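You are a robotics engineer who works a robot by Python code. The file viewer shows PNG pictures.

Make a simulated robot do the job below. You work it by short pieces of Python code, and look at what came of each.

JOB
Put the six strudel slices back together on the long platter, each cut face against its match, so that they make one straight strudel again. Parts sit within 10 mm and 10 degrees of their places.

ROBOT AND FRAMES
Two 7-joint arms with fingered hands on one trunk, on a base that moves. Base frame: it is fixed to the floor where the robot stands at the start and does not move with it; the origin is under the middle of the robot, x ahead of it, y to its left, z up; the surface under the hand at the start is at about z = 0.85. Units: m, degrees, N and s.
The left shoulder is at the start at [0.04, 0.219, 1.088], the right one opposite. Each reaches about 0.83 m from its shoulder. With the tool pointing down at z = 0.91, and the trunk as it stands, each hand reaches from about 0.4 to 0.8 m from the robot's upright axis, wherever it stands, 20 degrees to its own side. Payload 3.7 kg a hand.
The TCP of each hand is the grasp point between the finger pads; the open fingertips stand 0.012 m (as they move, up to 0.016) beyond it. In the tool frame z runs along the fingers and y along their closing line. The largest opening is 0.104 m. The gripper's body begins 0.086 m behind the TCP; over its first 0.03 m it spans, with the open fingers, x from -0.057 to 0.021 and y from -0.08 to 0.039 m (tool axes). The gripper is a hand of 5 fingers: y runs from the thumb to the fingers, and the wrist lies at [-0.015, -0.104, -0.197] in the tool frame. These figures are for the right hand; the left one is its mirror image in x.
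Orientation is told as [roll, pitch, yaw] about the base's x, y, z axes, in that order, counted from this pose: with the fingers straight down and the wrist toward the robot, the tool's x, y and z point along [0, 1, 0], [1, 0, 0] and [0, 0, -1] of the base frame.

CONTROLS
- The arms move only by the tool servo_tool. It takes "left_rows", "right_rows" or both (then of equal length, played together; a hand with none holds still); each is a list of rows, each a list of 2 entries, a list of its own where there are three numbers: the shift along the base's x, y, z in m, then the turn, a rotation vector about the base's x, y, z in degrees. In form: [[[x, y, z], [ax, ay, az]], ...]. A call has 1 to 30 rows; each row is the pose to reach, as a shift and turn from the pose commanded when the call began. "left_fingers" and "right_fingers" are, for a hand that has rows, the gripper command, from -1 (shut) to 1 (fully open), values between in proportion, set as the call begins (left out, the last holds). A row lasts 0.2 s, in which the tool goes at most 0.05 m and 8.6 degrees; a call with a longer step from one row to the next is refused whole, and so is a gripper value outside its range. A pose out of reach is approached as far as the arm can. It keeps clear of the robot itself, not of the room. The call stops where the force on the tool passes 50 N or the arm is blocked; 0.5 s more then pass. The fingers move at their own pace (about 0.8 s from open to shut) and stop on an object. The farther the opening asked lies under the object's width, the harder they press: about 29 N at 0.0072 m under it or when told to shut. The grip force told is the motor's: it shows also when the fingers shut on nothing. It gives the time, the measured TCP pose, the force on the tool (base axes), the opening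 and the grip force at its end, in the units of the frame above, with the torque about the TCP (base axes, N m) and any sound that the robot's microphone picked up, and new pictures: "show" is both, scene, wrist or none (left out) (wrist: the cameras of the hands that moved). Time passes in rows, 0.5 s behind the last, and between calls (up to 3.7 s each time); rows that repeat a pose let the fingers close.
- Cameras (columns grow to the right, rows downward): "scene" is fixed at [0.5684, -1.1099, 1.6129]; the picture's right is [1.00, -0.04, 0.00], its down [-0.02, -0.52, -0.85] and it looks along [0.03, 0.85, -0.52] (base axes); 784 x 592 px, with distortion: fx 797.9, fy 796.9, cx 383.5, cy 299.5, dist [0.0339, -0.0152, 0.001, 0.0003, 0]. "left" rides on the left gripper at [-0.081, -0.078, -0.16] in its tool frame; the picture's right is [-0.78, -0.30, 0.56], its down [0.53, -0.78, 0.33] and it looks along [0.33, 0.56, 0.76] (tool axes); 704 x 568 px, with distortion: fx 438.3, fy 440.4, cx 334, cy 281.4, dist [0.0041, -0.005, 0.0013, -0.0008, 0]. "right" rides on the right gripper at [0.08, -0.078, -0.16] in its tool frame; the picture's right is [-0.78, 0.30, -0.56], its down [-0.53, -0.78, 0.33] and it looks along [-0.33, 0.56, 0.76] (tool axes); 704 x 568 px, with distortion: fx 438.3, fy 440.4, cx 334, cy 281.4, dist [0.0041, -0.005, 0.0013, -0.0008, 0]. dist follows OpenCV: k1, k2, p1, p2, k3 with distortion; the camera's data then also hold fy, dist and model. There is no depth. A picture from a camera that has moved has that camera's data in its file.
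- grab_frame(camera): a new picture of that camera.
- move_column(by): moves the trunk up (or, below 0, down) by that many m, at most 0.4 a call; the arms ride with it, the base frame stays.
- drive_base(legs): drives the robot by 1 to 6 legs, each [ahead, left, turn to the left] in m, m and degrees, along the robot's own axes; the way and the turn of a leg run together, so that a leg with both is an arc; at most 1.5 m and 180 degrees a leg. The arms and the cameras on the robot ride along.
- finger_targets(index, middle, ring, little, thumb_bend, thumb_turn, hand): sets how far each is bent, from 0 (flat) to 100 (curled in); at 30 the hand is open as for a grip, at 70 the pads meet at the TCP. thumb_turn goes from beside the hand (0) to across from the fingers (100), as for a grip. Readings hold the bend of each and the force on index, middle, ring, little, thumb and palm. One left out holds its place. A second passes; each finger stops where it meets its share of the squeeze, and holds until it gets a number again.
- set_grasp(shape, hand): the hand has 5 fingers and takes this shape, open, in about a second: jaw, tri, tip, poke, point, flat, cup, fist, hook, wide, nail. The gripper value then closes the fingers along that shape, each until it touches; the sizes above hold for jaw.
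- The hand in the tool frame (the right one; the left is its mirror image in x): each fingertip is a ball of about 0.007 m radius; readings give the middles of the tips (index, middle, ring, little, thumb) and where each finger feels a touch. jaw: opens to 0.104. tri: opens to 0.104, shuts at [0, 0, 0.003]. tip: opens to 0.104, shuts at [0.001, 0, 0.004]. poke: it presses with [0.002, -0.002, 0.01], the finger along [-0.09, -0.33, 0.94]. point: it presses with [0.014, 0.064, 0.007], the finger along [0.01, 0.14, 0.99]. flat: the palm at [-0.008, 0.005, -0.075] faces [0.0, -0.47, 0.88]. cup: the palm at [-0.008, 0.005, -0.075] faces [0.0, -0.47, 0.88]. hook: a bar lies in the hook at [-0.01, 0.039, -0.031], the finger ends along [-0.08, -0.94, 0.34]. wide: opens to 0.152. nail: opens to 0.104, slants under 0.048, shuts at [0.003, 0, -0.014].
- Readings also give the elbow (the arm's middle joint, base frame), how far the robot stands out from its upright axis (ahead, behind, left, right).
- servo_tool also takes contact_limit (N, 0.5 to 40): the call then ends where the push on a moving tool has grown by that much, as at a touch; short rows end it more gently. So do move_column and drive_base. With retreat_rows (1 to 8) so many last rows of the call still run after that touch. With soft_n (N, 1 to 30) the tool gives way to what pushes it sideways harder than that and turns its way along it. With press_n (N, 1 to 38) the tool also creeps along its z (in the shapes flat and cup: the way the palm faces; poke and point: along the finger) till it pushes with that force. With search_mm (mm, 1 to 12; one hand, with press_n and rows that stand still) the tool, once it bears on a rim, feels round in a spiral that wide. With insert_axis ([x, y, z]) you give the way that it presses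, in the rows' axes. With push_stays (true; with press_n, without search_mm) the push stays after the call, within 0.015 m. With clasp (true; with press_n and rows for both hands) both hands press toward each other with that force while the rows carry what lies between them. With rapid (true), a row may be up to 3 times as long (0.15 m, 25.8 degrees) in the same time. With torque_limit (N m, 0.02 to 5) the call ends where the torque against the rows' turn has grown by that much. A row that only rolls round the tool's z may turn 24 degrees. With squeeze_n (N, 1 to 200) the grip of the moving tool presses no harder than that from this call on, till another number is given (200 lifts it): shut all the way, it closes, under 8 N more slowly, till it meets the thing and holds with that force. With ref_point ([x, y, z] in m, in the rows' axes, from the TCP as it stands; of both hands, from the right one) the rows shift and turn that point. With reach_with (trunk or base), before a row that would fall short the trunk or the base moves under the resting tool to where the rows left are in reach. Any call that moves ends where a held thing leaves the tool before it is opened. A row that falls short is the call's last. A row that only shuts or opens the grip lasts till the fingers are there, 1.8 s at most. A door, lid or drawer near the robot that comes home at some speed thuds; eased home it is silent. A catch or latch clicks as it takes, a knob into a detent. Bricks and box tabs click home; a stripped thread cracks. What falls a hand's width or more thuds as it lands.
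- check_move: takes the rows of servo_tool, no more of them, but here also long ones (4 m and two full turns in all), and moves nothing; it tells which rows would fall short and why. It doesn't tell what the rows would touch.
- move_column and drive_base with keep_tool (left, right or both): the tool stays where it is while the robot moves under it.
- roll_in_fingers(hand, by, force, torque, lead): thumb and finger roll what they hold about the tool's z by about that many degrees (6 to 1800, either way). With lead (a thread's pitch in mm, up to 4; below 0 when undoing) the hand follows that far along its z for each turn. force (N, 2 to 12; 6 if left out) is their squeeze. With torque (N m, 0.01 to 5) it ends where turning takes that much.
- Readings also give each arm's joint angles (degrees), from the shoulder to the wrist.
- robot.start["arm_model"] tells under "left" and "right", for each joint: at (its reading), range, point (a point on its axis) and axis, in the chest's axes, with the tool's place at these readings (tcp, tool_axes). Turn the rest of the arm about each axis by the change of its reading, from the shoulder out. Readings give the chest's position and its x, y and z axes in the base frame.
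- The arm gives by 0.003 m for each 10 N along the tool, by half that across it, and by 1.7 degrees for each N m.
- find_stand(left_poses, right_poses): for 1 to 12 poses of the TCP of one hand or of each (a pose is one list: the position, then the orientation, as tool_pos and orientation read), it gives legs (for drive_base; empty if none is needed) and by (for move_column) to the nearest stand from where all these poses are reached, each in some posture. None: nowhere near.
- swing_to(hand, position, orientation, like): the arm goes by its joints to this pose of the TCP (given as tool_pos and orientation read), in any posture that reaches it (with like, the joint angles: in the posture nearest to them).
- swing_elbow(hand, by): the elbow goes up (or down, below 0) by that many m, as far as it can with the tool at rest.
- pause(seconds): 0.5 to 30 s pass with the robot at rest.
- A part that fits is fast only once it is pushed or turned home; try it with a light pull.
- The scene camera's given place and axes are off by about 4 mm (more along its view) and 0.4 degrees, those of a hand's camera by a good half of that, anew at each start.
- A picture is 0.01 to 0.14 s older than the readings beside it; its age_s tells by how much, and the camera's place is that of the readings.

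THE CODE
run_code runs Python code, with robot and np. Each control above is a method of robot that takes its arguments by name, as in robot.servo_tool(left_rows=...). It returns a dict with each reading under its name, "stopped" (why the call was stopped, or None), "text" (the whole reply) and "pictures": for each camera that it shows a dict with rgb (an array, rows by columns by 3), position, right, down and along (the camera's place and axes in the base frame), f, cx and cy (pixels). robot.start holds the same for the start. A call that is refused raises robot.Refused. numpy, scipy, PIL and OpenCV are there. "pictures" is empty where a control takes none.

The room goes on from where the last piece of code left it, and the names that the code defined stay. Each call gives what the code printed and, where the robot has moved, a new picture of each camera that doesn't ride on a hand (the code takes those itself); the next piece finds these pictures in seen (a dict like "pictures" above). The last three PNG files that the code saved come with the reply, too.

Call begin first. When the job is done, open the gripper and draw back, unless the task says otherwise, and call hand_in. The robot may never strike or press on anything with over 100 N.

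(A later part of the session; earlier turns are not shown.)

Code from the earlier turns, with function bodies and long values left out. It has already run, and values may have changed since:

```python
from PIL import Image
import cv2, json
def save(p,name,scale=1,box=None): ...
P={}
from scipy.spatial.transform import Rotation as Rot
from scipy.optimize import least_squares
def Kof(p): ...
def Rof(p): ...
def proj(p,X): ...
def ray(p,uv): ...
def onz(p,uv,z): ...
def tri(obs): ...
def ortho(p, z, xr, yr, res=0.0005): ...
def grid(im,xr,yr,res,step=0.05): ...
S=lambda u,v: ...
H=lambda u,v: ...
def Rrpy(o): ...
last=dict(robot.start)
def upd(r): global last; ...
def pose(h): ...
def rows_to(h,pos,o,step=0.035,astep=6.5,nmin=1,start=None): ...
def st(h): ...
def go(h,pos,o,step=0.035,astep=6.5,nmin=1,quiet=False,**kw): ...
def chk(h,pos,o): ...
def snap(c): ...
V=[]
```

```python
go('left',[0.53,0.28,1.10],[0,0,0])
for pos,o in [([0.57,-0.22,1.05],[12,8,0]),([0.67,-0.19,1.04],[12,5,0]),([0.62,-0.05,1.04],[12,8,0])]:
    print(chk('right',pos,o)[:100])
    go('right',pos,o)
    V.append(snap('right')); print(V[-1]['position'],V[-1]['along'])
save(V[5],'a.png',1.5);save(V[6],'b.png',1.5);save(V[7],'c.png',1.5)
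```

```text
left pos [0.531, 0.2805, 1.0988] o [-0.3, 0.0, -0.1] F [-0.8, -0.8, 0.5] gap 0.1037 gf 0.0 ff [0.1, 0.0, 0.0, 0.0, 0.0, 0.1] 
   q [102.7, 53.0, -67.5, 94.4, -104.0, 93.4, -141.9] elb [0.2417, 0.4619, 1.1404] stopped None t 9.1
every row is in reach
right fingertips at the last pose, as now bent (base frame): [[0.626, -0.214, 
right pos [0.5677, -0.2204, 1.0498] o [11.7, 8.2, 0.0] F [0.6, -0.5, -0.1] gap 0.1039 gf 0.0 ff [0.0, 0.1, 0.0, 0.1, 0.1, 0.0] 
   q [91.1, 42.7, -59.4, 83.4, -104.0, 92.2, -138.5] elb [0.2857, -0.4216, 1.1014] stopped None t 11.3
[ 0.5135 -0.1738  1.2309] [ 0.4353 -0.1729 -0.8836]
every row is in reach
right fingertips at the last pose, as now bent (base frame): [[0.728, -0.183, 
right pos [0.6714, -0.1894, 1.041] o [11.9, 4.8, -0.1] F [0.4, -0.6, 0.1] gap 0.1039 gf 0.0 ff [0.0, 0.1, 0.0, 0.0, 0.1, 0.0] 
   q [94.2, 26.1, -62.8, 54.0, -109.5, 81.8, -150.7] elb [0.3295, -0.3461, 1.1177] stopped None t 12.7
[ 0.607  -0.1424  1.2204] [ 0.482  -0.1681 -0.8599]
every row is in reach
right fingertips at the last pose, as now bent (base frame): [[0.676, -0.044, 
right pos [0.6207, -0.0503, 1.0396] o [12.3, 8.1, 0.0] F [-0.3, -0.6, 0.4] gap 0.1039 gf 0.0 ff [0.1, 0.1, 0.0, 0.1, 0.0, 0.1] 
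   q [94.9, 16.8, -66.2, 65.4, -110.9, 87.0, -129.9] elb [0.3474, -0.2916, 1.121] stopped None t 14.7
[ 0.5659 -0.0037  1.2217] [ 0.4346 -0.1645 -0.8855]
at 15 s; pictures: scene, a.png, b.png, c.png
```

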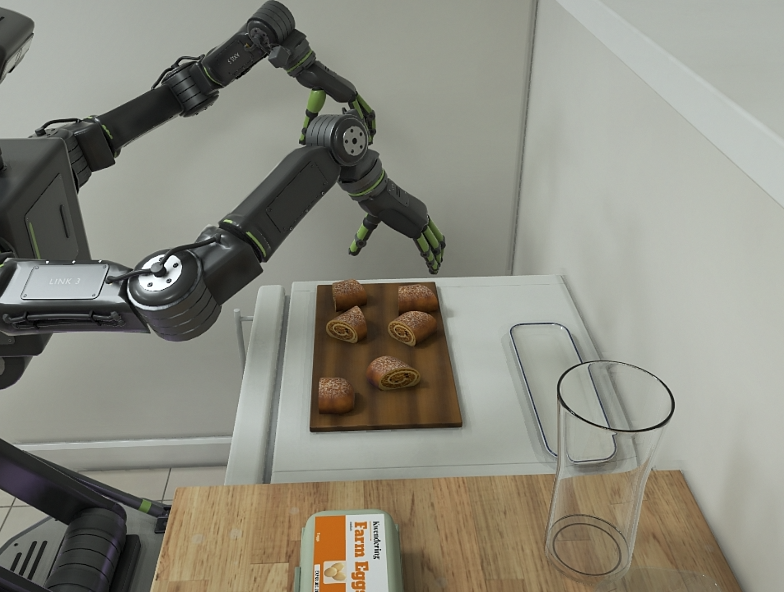

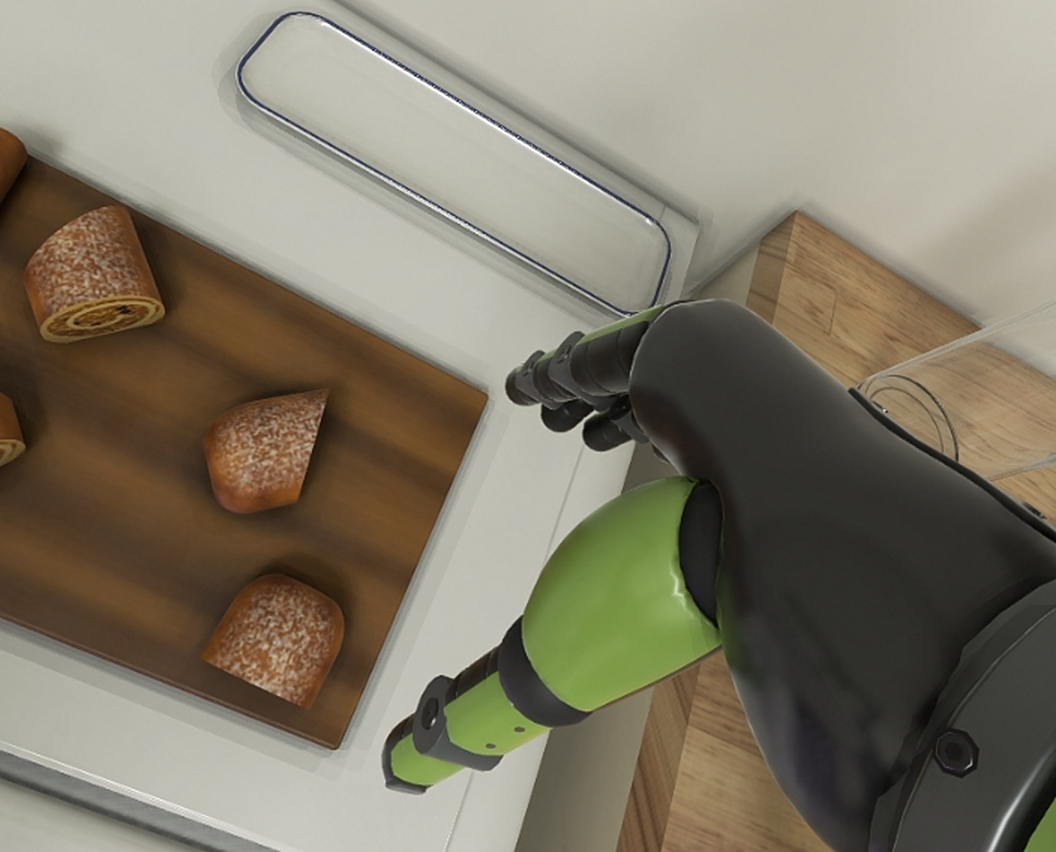

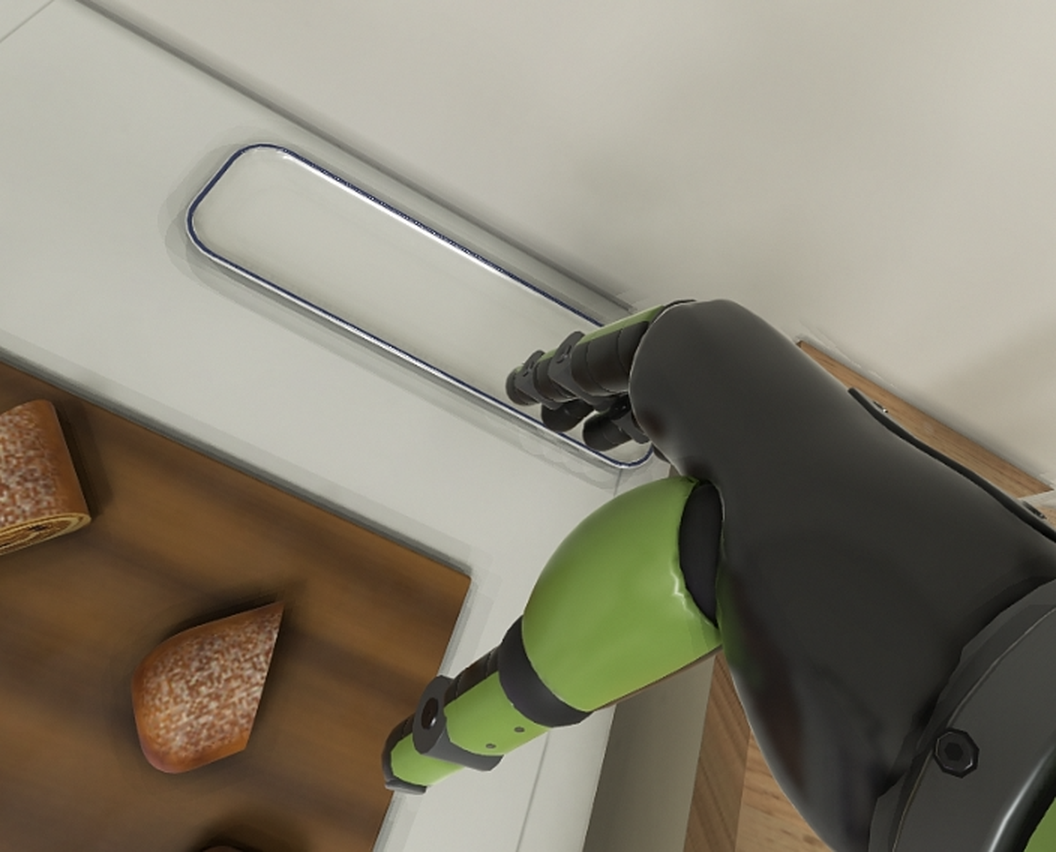

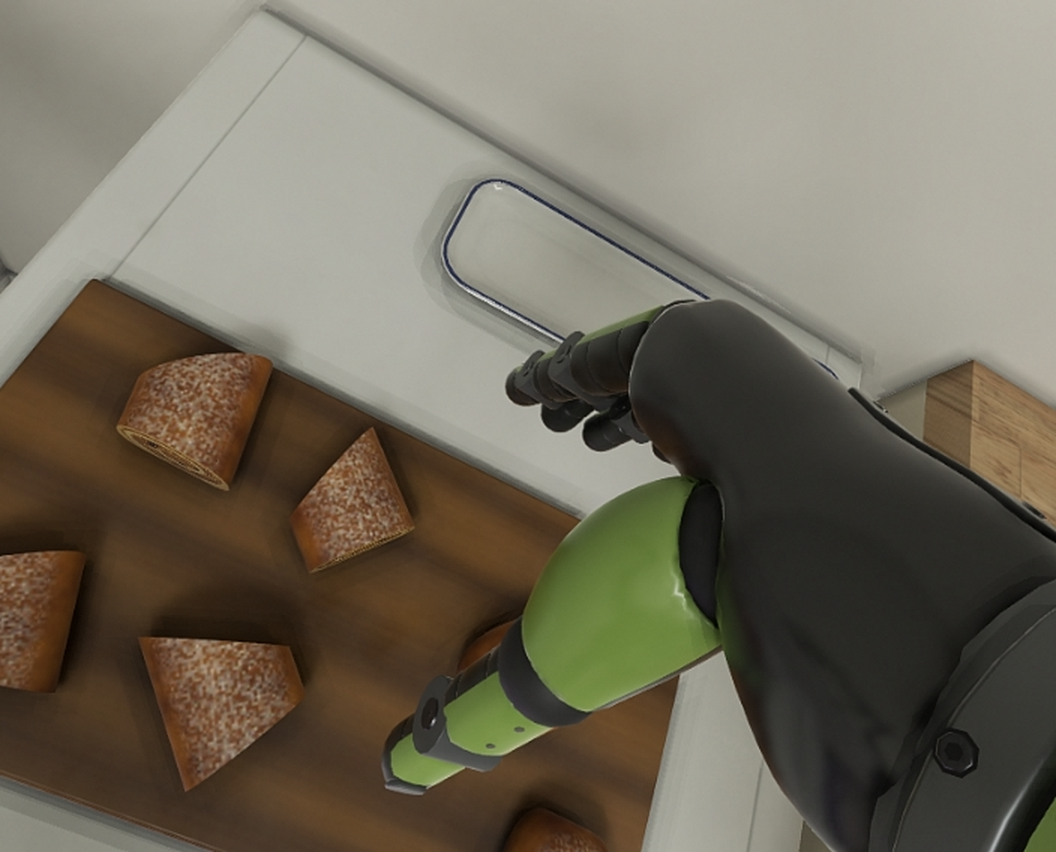

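```python
obs={
'A1':[(0,693,341),(1,781,482),(7,271,363)],'A2':[(0,787,439),(1,896,604),(3,593,539),(4,583,403),(7,227,490)],'A3':[(0,680,488),(1,769,652),(3,494,577),(7,118,429)],'A4':[(0,645,443),(1,729,601)],
'B1':[(0,815,294),(2,711,559),(3,625,394),(4,613,273),(7,372,427)],'B2':[(2,845,599),(3,736,419),(4,715,286),(7,414,529)],'B3':[(2,817,727),(3,707,527),(4,690,387),(7,311,572)],'B4':[(0,850,411),(2,745,702),(3,650,510),(7,291,519)],
'C1':[(0,768,572),(1,883,769),(7,86,553)],'C2':[(0,879,671),(3,650,764),(4,637,595)],'C3':[(0,764,738),(3,541,830),(4,540,655)],'C4':[(0,710,680),(4,498,606)],
'D1':[(0,878,581),(3,658,680),(4,643,516),(7,139,637)],'D2':[(3,756,586),(7,289,646)],'D3':[(3,810,604),(7,303,697)],'D4':[(3,811,745),(4,781,563),(7,187,791)],
'E1':[(5,329,388),(6,284,601)],'E2':[(5,298,502),(6,246,749)],
'K1':[(0,533,432),(1,595,571),(7,94,279)],'K2':[(3,1012,188),(4,969,77),(5,488,396),(6,471,577)],
}
C={}
for k,o in obs.items():
    X,e=tri([(V[i],H(u,v)) for i,u,v in o]); C[k]=X
    print(k,np.round(X,4),[tuple(x) for x in np.round(e,1).tolist()])
ims=[]
for name,c,i in [('A',(0.67,0.085),1),('B',(0.66,-0.01),2),('C',(0.55,0.105),0),('D',(0.55,0.005),7),('E',(0.62,-0.13),6),('F',(0.53,-0.185),5)]:
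    xr=(c[0]-0.06,c[0]+0.06);yr=(c[1]-0.06,c[1]+0.06)
    ims.append(ortho(V[i],0.872,xr,yr,0.0003)[:400,:400])
Image.fromarray(np.vstack([np.hstack(ims[:3]),np.hstack(ims[3:])])).save('a.png')
```

```text
A1 [0.7066 0.063  0.8683] [(1.2, 0.1), (-1.0, -0.2), (-0.3, -0.3)]
A2 [0.6353 0.049  0.8656] [(0.1, 1.0), (-0.5, 1.7), (0.3, -0.8), (1.4, -1.4), (-0.8, -1.2)]
A3 [0.638  0.1073 0.8679] [(-1.3, -2.1), (0.0, 0.8), (0.6, 0.5), (-0.5, 1.1)]
A4 [0.6649 0.1124 0.8721] [(0.2, -0.1), (-0.2, 0.1)]
B1 [ 6.978e-01 -7.000e-04  8.726e-01] [(-0.5, -0.4), (-0.0, -0.2), (0.7, 0.5), (1.2, -0.6), (-1.5, -0.8)]
B2 [ 0.6576 -0.045   0.8727] [(0.6, 0.3), (0.9, -0.1), (1.6, -0.0), (-1.5, -2.4)]
B3 [ 0.6163 -0.0072  0.8599] [(-1.2, -0.3), (1.5, 0.3), (1.2, -0.6), (-1.5, -1.1)]
B4 [0.6359 0.0149 0.863 ] [(0.5, -0.1), (0.5, -1.1), (1.4, 0.3), (-2.0, -1.4)]
C1 [0.5817 0.0885 0.8634] [(0.4, 0.3), (-0.2, -0.7), (-0.3, -0.1)]
C2 [0.527  0.0681 0.8642] [(-1.6, -1.0), (0.4, 2.3), (0.7, -1.1)]
C3 [0.5193 0.1258 0.8717] [(-0.9, 0.0), (1.1, 1.4), (-0.3, -1.2)]
C4 [0.5482 0.1354 0.8795] [(-0.1, 0.4), (0.1, -0.3)]
D1 [0.5594 0.0479 0.8692] [(1.0, -0.5), (-0.1, 0.6), (1.0, 0.9), (-0.0, -2.3)]
D2 [ 0.579  -0.0137  0.8837] [(1.6, -0.2), (-1.1, -1.0)]
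D3 [ 0.5622 -0.0278  0.9094] [(1.7, -0.1), (-1.1, -1.0)]
D4 [ 0.5117 -0.0021  0.8682] [(1.2, 1.7), (2.3, -0.4), (-1.1, -3.5)]
E1 [ 0.6569 -0.1435  0.8761] [(-1.1, -0.2), (1.2, 0.1)]
E2 [ 0.5938 -0.1585  0.8679] [(-0.9, -0.1), (1.1, 0.0)]
K1 [0.7102 0.1687 0.8509] [(-0.2, -0.5), (-0.2, 0.1), (-0.2, 0.5)]
K2 [ 0.715  -0.2332  0.8473] [(0.3, -0.2), (0.5, 0.4), (-0.5, -0.1), (0.5, -0.5)]
at 15 s; pictures: a.png
```

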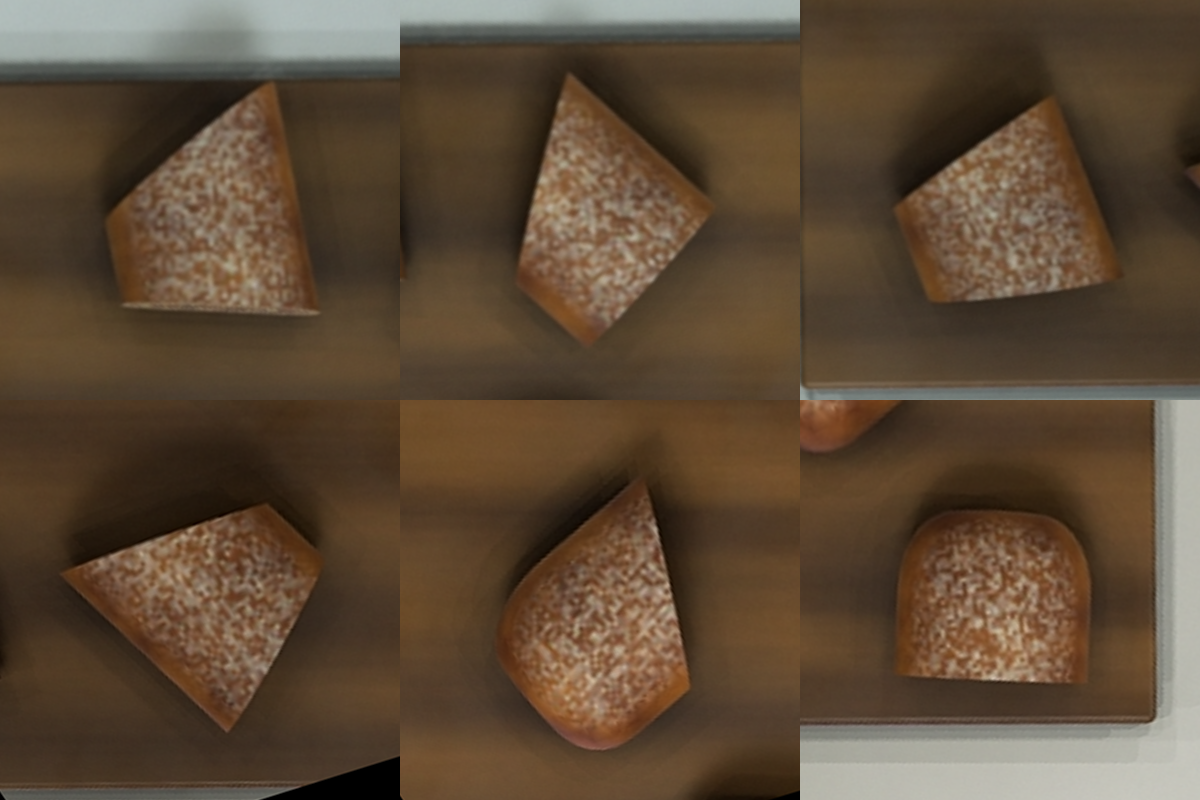

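```python
for z in [0,0.1,0.2,0.3,0.4]: print(z,np.round(onz(P['scene'],[(168,512),(140,540),(100,510)],z),3).tolist())
print(np.round(onz(P['scene'],[(236,310),(258,290),(226,480),(176,488)],0.85),3))
for pos,o in [([0.36,0.30,1.10],[-25,20,0]),([0.36,0.30,1.10],[-25,10,0]),([0.40,0.30,1.10],[-25,25,0])]:
    print(chk('left',pos,o)[:200])
```

```text
0 [[0.046, 0.448, 0.0], [-0.007, 0.354, -0.0], [-0.137, 0.463, 0.0]]
0.1 [[0.079, 0.351, 0.1], [0.029, 0.263, 0.1], [-0.094, 0.365, 0.1]]
0.2 [[0.111, 0.255, 0.2], [0.065, 0.173, 0.2], [-0.05, 0.268, 0.2]]
0.3 [[0.144, 0.158, 0.3], [0.1, 0.082, 0.3], [-0.006, 0.17, 0.3]]
0.4 [[0.176, 0.061, 0.4], [0.136, -0.009, 0.4], [0.038, 0.073, 0.4]]
[[ 0.349  0.107  0.85 ]
 [ 0.382  0.176  0.85 ]
 [ 0.387 -0.319  0.85 ]
 [ 0.324 -0.331  0.85 ]]
every row is in reach
left fingertips at the last pose, as now bent (base frame): [[0.414, 0.293, 1.08], [0.412, 0.308, 1.072], [0.412, 0.325, 1.069], [0.413, 0.347, 1.08], [0.303, 0.299, 1.119]]
every row is in reach
left fingertips at the last pose, as now bent (base frame): [[0.416, 0.293, 1.09], [0.416, 0.308, 1.082], [0.416, 0.325, 1.078], [0.415, 0.347, 1.089], [0.301, 0.299, 1.109]]
every row is in reach
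left fingertips at the last pose, as now bent (base frame): [[0.452, 0.293, 1.076], [0.449, 0.308, 1.068], [0.449, 0.325, 1.064], [0.451, 0.347, 1.075], [0.345, 0.299, 1.124]]
at 15 s; pictures: scene
```

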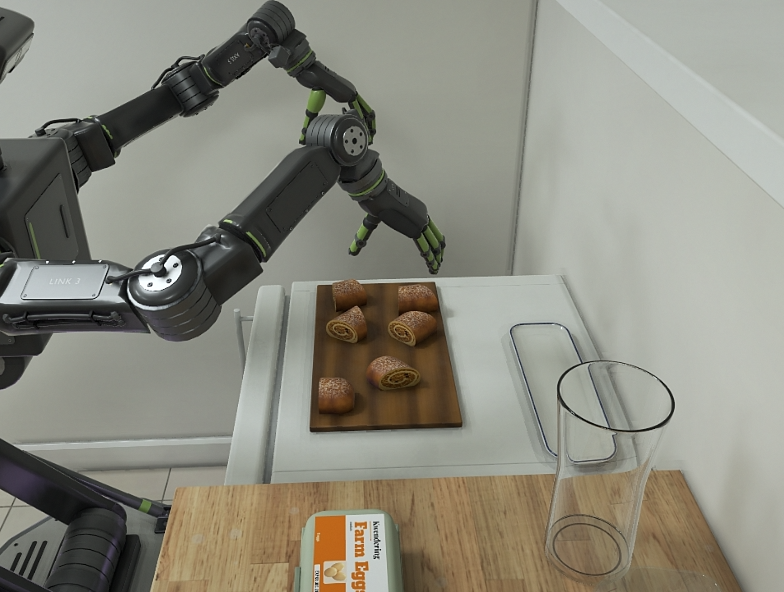

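```python
go('left',[0.40,0.30,1.10],[-25,25,0])
G=[snap('left')]; print(G[-1]['position'],G[-1]['along'])
print(chk('left',[0.33,0.22,1.10],[-28,28,0])[:200])
go('left',[0.33,0.22,1.10],[-28,28,0])
G.append(snap('left')); print(G[-1]['position'],G[-1]['along'])
save(G[0],'a.png',1.5);save(G[1],'b.png',1.5)
```

```text
left pos [0.3994, 0.2994, 1.0997] o [-25.1, 25.2, -0.4] F [-0.3, -0.8, -0.3] gap 0.1037 gf 0.0 ff [0.0, 0.0, 0.0, 0.1, 0.0, 0.1] 
   q [98.7, 67.5, -59.2, 96.8, -71.4, 104.8, -129.4] elb [0.1721, 0.5071, 1.1189] stopped None t 16.5
[0.4061 0.2934 1.295 ] [ 0.1513 -0.019  -0.9883]
every row is in reach
left fingertips at the last pose, as now bent (base frame): [[0.381, 0.214, 1.074], [0.378, 0.228, 1.065], [0.377, 0.245, 1.061], [0.379, 0.267, 1.071], [0.277, 0.219, 1.127]]
left pos [0.3303, 0.22, 1.1009] o [-27.8, 28.0, 0.1] F [-0.1, -0.2, 0.8] gap 0.1037 gf 0.1 ff [0.0, 0.0, 0.0, 0.0, 0.0, 0.0] 
   q [102.8, 68.6, -59.9, 115.0, -62.0, 99.9, -107.9] elb [0.1673, 0.5074, 1.1262] stopped None t 18.3
[0.3448 0.2211 1.2949] [ 0.1021 -0.0576 -0.9931]
at 18 s; pictures: scene, a.png, b.png
```

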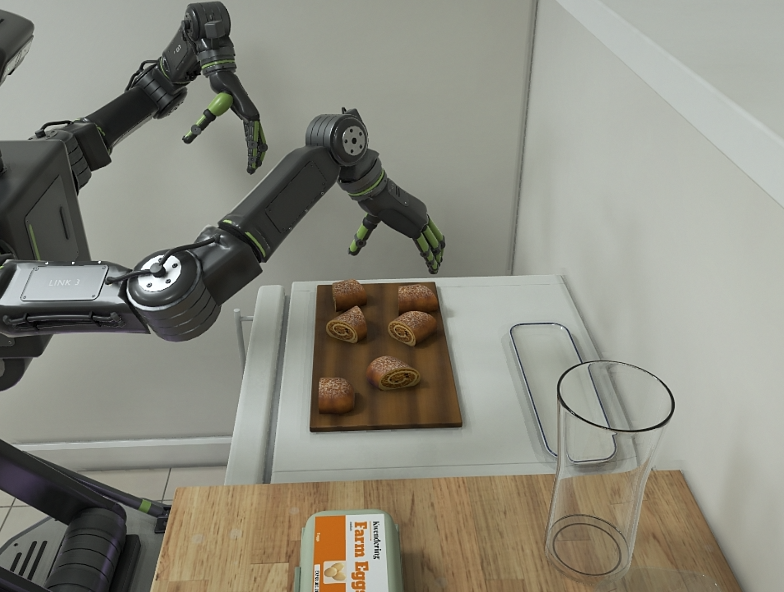

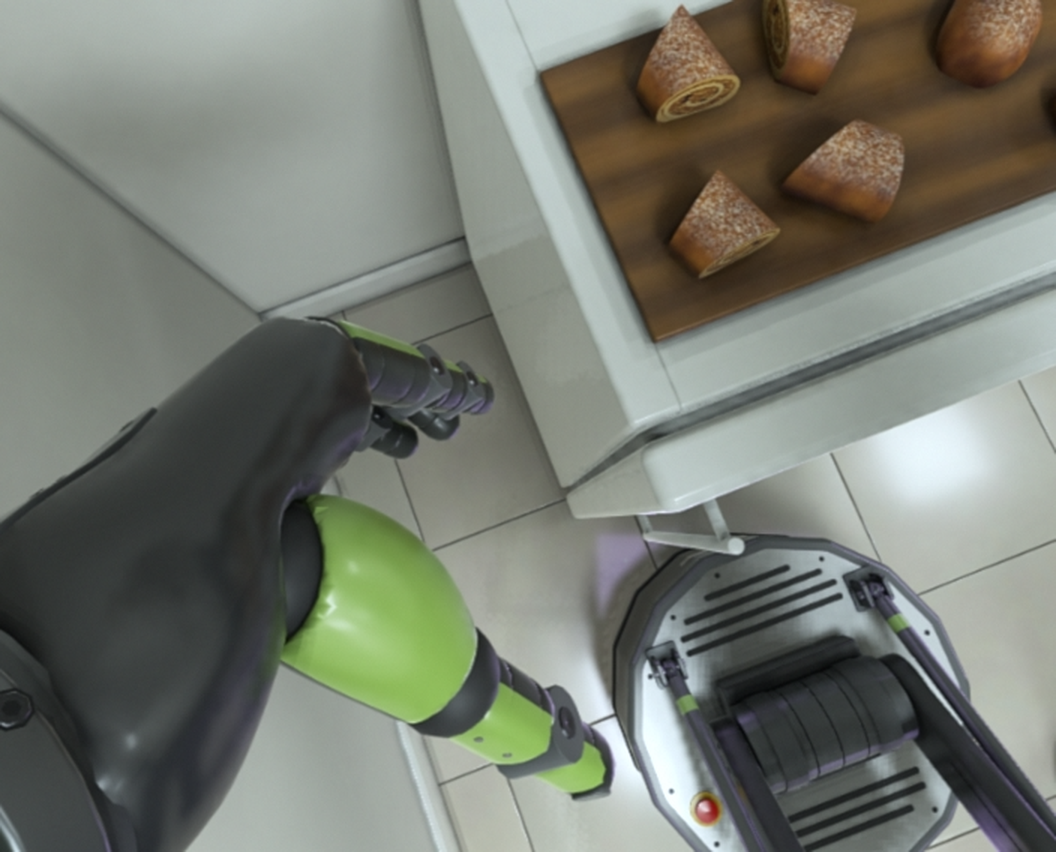

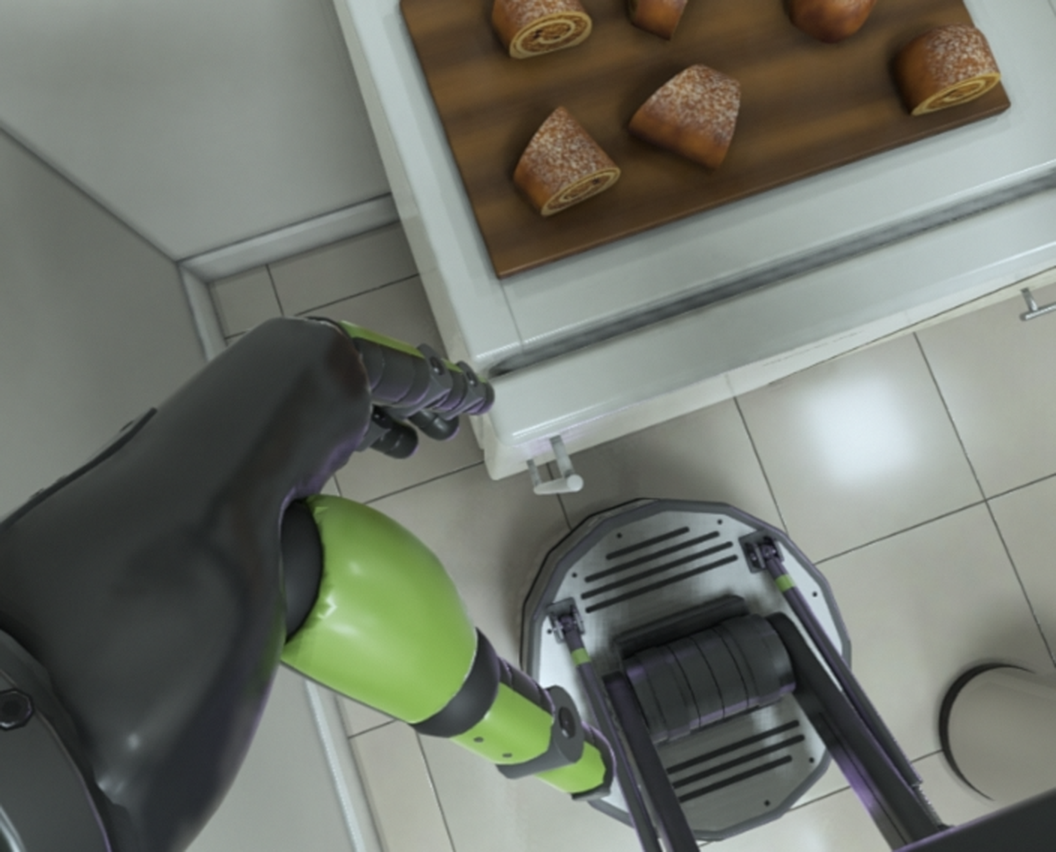

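```python
for n,a,b in [('bracketR',(868,587),(762,552)),('bracketL',(666,665),(565,622)),('basefront',(748,536),(640,498)),('handle top',(736,546),(575,483)),('handle bot',(648,536),(538,490)),('door bot',(577,516),(494,478)),('board',(655,340),(499,277))]:
    print(n,tri([(G[0],H(*a)),(G[1],H(*b))]))
xr=(-0.6,0.6);yr=(-0.8,0.7)
Image.fromarray(grid(ortho(G[1],0.2,xr,yr,0.0015),xr,yr,0.0015,0.1)).save('a.png')
Image.fromarray(grid(ortho(G[1],0.0,xr,yr,0.0015),xr,yr,0.0015,0.1)).save('b.png')
```

```text
bracketR (array([ 0.115437  , -0.18891336,  0.18555162]), [array([-0.2,  0.9]), array([ 0.3, -0.9])])
bracketL (array([0.11880709, 0.16288903, 0.20116399]), [array([-0.2,  0.7]), array([ 0.2, -0.7])])
basefront (array([0.27943611, 0.01481244, 0.36907222]), [array([-0.4,  1.5]), array([ 0.4, -1.5])])
handle top (array([0.33508723, 0.1535703 , 0.79560438]), [array([-0.2,  0.5]), array([ 0.2, -0.5])])
handle bot (array([0.33522508, 0.15505029, 0.45270243]), [array([-0.1,  0.5]), array([ 0.2, -0.5])])
door bot (array([ 0.37986121,  0.1938833 , -0.01001139]), [array([-0.1,  0.3]), array([ 0.1, -0.3])])
board (array([0.49270347, 0.16169145, 0.83588209]), [array([-0.3,  0.7]), array([ 0.3, -0.7])])
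at 18 s; pictures: a.png, b.png
```

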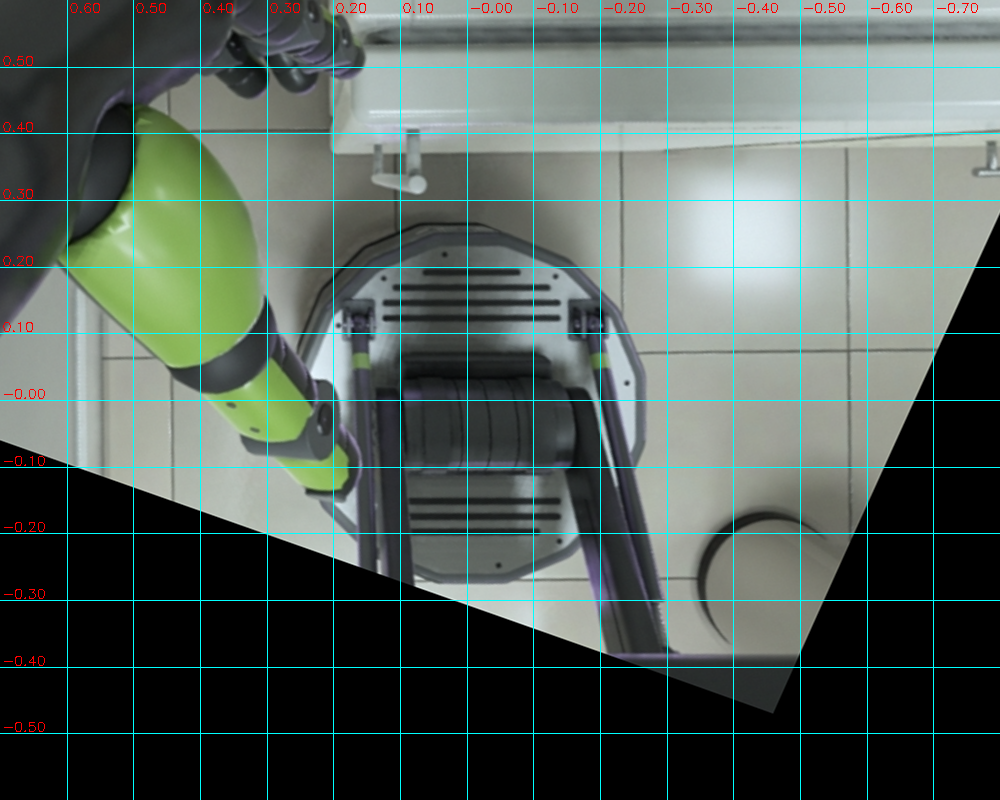

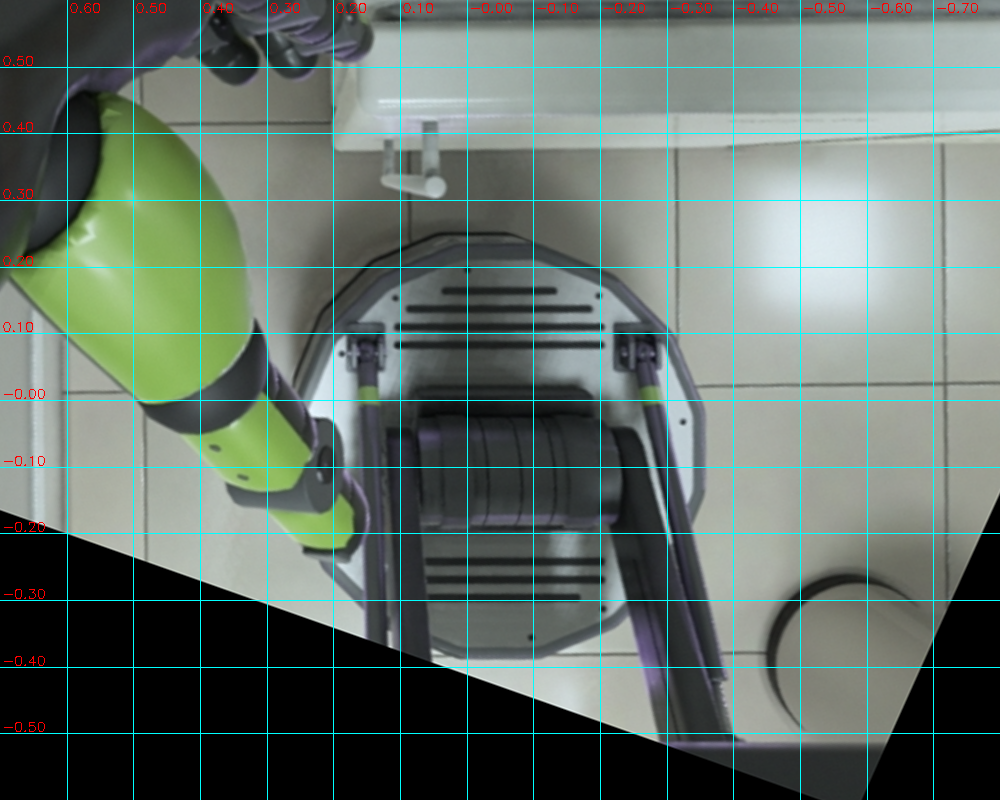

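```python
ALL=V+[G[0],G[1],P['left'],P['right'],P['scene']]
kind=['left']*5+['right']*3+['left','left','left','right','scene']
ob={k:[(i,H(u,v)) for i,u,v in o] for k,o in obs.items() if k in('A1','A2','B1','B2','B3','C2','D1','D4','E1','E2','K1','K2')}
ob['K1']+=[(8,H(541,73)),(10,H(608,471)),(12,S(466,96))]
ob['K2']+=[(11,H(447,324)),(12,S(546,517))]
ob['K3']=[(0,H(710,830)),(8,H(655,340)),(9,H(499,277)),(10,H(751,768)),(12,S(112,105))]
ob['K4']=[(9,H(1010,105)),(5,H(334,747)),(11,H(335,563)),(12,S(90,532))]
ob['seam']=[(0,H(423,177)),(1,H(465,268)),(3,H(309,246)),(4,H(311,169)),(7,H(306,38)),(10,H(517,277))]
ob['W']=[(11,H(671,230)),(5,H(796,211)),(6,H(801,339)),(7,H(974,360)),(12,(680,470))]
ob['A2']+=[(8,H(739,83)),(10,H(794,466))]
ob['C2']+=[(8,H(779,232)),(9,H(620,174)),(10,H(868,639))]
ob['D4']+=[(10,H(1011,609))]
ob['B1']+=[(10,H(809,348))]
names=list(ob)
def adj(p,d):
    q=dict(p);R=Rof(p)
    q['position']=p['position']+R.T@d[:3]
    R2=Rot.from_rotvec(d[3:]).as_matrix()@R
    q['right'],q['down'],q['along']=R2
    return q
kid={'left':0,'right':1,'scene':2}
def unpack(x):
    m=x[:18].reshape(3,6); e=x[18:18+6*len(ALL)].reshape(-1,6); X=x[18+6*len(ALL):].reshape(-1,3)
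    return m,e,X
sm=np.array([[.0025]*3+[np.radians(.25)]*3]*2+[[.004,.004,.008]+[np.radians(.4)]*3]); se=np.array([.0007]*3+[np.radians(.12)]*3)
def res(x):
    m,e,X=unpack(x)
    cams=[adj(p,m[kid[k]]+e[i]) for i,(p,k) in enumerate(zip(ALL,kind))]
    r=[(m/sm).ravel(),(e/se).ravel()]
    for j,n in enumerate(names):
        for i,uv in ob[n]: r.append((proj(cams[i],X[j])[0]-uv)/0.7)
    z=[X[names.index(k),2] for k in('K1','K2','K3','K4')]
    r.append((np.array(z)-np.mean(z))/0.0003)
    return np.concatenate(r)
x0=np.r_[np.zeros(18+6*len(ALL)),np.concatenate([tri([(ALL[i],uv) for i,uv in ob[n]])[0] for n in names])]
sol=least_squares(res,x0,x_scale=0.002,loss='soft_l1',f_scale=2)
m,e,X=unpack(sol.x)
print(sol.cost,len(sol.fun)); print(np.round(m[:,:3]*1000,1),np.round(np.degrees(m[:,3:]),2))
print(np.round(e[:,:3].std(0)*1000,2),np.round(np.degrees(e[:,3:].std(0)),2))
for n,x in zip(names,X): print(n,np.round(x,4))
CAM=[adj(p,m[kid[k]]+e[i]) for i,(p,k) in enumerate(zip(ALL,kind))]
MOUNT={k:m[i].copy() for k,i in kid.items()}
XX=dict(zip(names,X))
def vface(p,a,b,z0=0.845,z1=0.915,res=0.0002,ext=0.01):
    a=np.array(a[:2]);b=np.array(b[:2]);L=np.linalg.norm(b-a);t=(b-a)/L
    s=np.arange(-ext,0.07,res);z=np.arange(z1,z0,-res)
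    Z,Sg=np.meshgrid(z,s,indexing='ij')
    uv=proj(p,np.c_[a+Sg.reshape(-1,1)*t,Z.ravel()]).astype(np.float32)
    im=cv2.remap(p['rgb'],uv[:,0].reshape(Z.shape),uv[:,1].reshape(Z.shape),cv2.INTER_CUBIC)
    for zz in np.arange(0.85,z1,0.01):
        v=int((z1-zz)/res);cv2.line(im,(0,v),(25,v),(0,255,255),1);cv2.putText(im,'%.2f'%zz,(26,v+4),0,0.4,(0,255,255),1)
    return im
Image.fromarray(np.hstack([vface(CAM[i],XX['B3'],XX['B2']) for i in (11,5,12)])).save('a.png')
```

```text
49.84521433371633 248
[[-0.2 -2.  -4.8]
 [-1.4  0.4 -0.5]
 [ 1.6  1.7  1.8]] [[ 0.2   0.13 -0.07]
 [-0.12 -0.02  0.09]
 [ 0.24  0.14 -0.09]]
[0.27 0.32 0.29] [0.07 0.04 0.04]
A1 [0.7033 0.0632 0.8773]
A2 [0.6335 0.0488 0.8737]
B1 [ 6.950e-01 -3.000e-04  8.809e-01]
B2 [ 0.6556 -0.0442  0.8795]
B3 [ 0.6144 -0.0068  0.8682]
C2 [0.5255 0.067  0.8738]
D1 [0.5583 0.0477 0.8756]
D4 [ 0.5111 -0.0019  0.8726]
E1 [ 0.6556 -0.1426  0.88  ]
E2 [ 0.5933 -0.1576  0.8712]
K1 [0.7085 0.1686 0.8551]
K2 [ 0.7118 -0.2304  0.8551]
K3 [0.4895 0.1661 0.8549]
K4 [ 0.494  -0.2317  0.855 ]
seam [0.9525 0.1694 0.8453]
W [ 0.961  -0.3887  0.9056]
at 18 s; pictures: a.png
```

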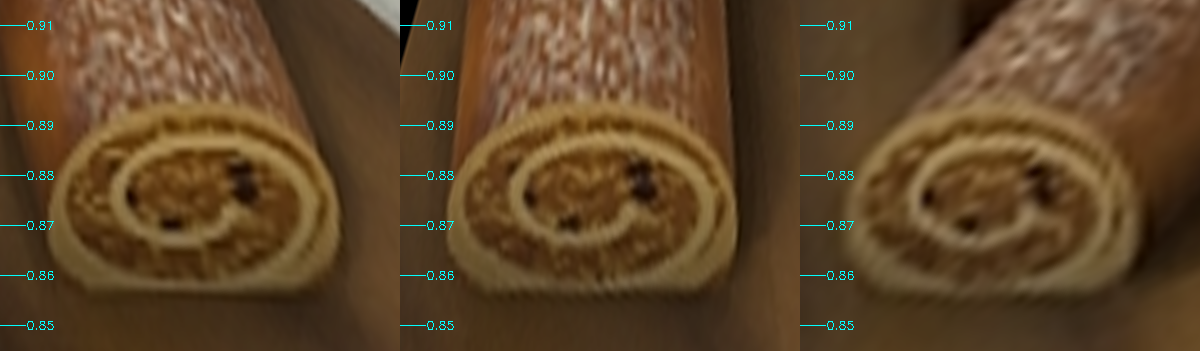

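```python
from scipy import ndimage as ndi
def rimpts(cx,cy,a,W,L,r,z,n=200):
    pts=[]
    hw,hl=W/2-r,L/2-r
    for s in np.linspace(-hl,hl,30): pts+=[(W/2,s),(-W/2,s)]
    for s in np.linspace(-hw,hw,10): pts+=[(s,L/2),(s,-L/2)]
    for t in np.linspace(0,2*np.pi,32,endpoint=False)+0.1:
        pts.append((np.sign(np.cos(t))*hw+r*np.cos(t),np.sign(np.sin(t))*hl+r*np.sin(t)))
    pts=np.array(pts); c,s=np.cos(a),np.sin(a)
    return np.c_[cx+c*pts[:,0]-s*pts[:,1],cy+s*pts[:,0]+c*pts[:,1],np.full(len(pts),z)]
def bluepix(p):
    im=p['rgb'].astype(float); m=((im[...,2]-im[...,0])>12)&(im[...,0]<115)&((im[...,2]-im[...,1])>6)
    v,u=np.nonzero(m); uv=np.c_[u,v].astype(float); X=onz(p,uv,0.865)
    k=(X[:,0]>0.80)&(X[:,0]<0.94)&(X[:,1]>-0.34)&(X[:,1]<0.04)
    return uv[k]
def sdf(X,q):
    cx,cy,a,W,L,r=q[:6]; c,s=np.cos(a),np.sin(a); d=X[:,:2]-[cx,cy]
    u=np.abs(c*d[:,0]+s*d[:,1])-(W/2-r); v=np.abs(-s*d[:,0]+c*d[:,1])-(L/2-r)
    return np.hypot(np.maximum(u,0),np.maximum(v,0))+np.minimum(np.maximum(u,v),0)-r
use=[0,1,2,3,4,5,6,7,10,11]
bp={i:bluepix(CAM[i]) for i in use}; print({i:len(b) for i,b in bp.items()})
s=least_squares(lambda q:np.concatenate([sdf(onz(CAM[i],bp[i],q[6]),q) for i in use if len(bp[i])]),[0.866,-0.15,0,0.098,0.33,0.025,0.865],loss='cauchy',f_scale=0.001,x_scale=0.01)
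PL=s.x;print(np.round(PL,4),np.degrees(PL[2]))
ims=[]
for name,c,i in [('A',(0.67,0.085),1),('B',(0.66,-0.01),2),('C',(0.55,0.105),0),('D',(0.55,0.005),7),('E',(0.62,-0.13),6),('F',(0.53,-0.185),5)]:
    xr=(c[0]-0.06,c[0]+0.06);yr=(c[1]-0.06,c[1]+0.06)
    ims.append(ortho(CAM[i],0.870,xr,yr,0.0003)[:400,:400])
Image.fromarray(np.vstack([np.hstack(ims[:3]),np.hstack(ims[3:])])).save('a.png')
xr=(0.78,0.98);yr=(-0.36,0.06)
Image.fromarray(np.vstack([grid(ortho(CAM[i],PL[6],xr,yr,0.0004),xr,yr,0.0004) for i in (5,2)])).save('b.png')
```

```text
{0: 818, 1: 1406, 2: 2030, 3: 1146, 4: 643, 5: 656, 6: 1084, 7: 271, 10: 753, 11: 68}
[ 0.8689 -0.1507  0.007   0.0966  0.3285  0.026   0.8621] 0.40184662652782654
at 18 s; pictures: a.png, b.png
```

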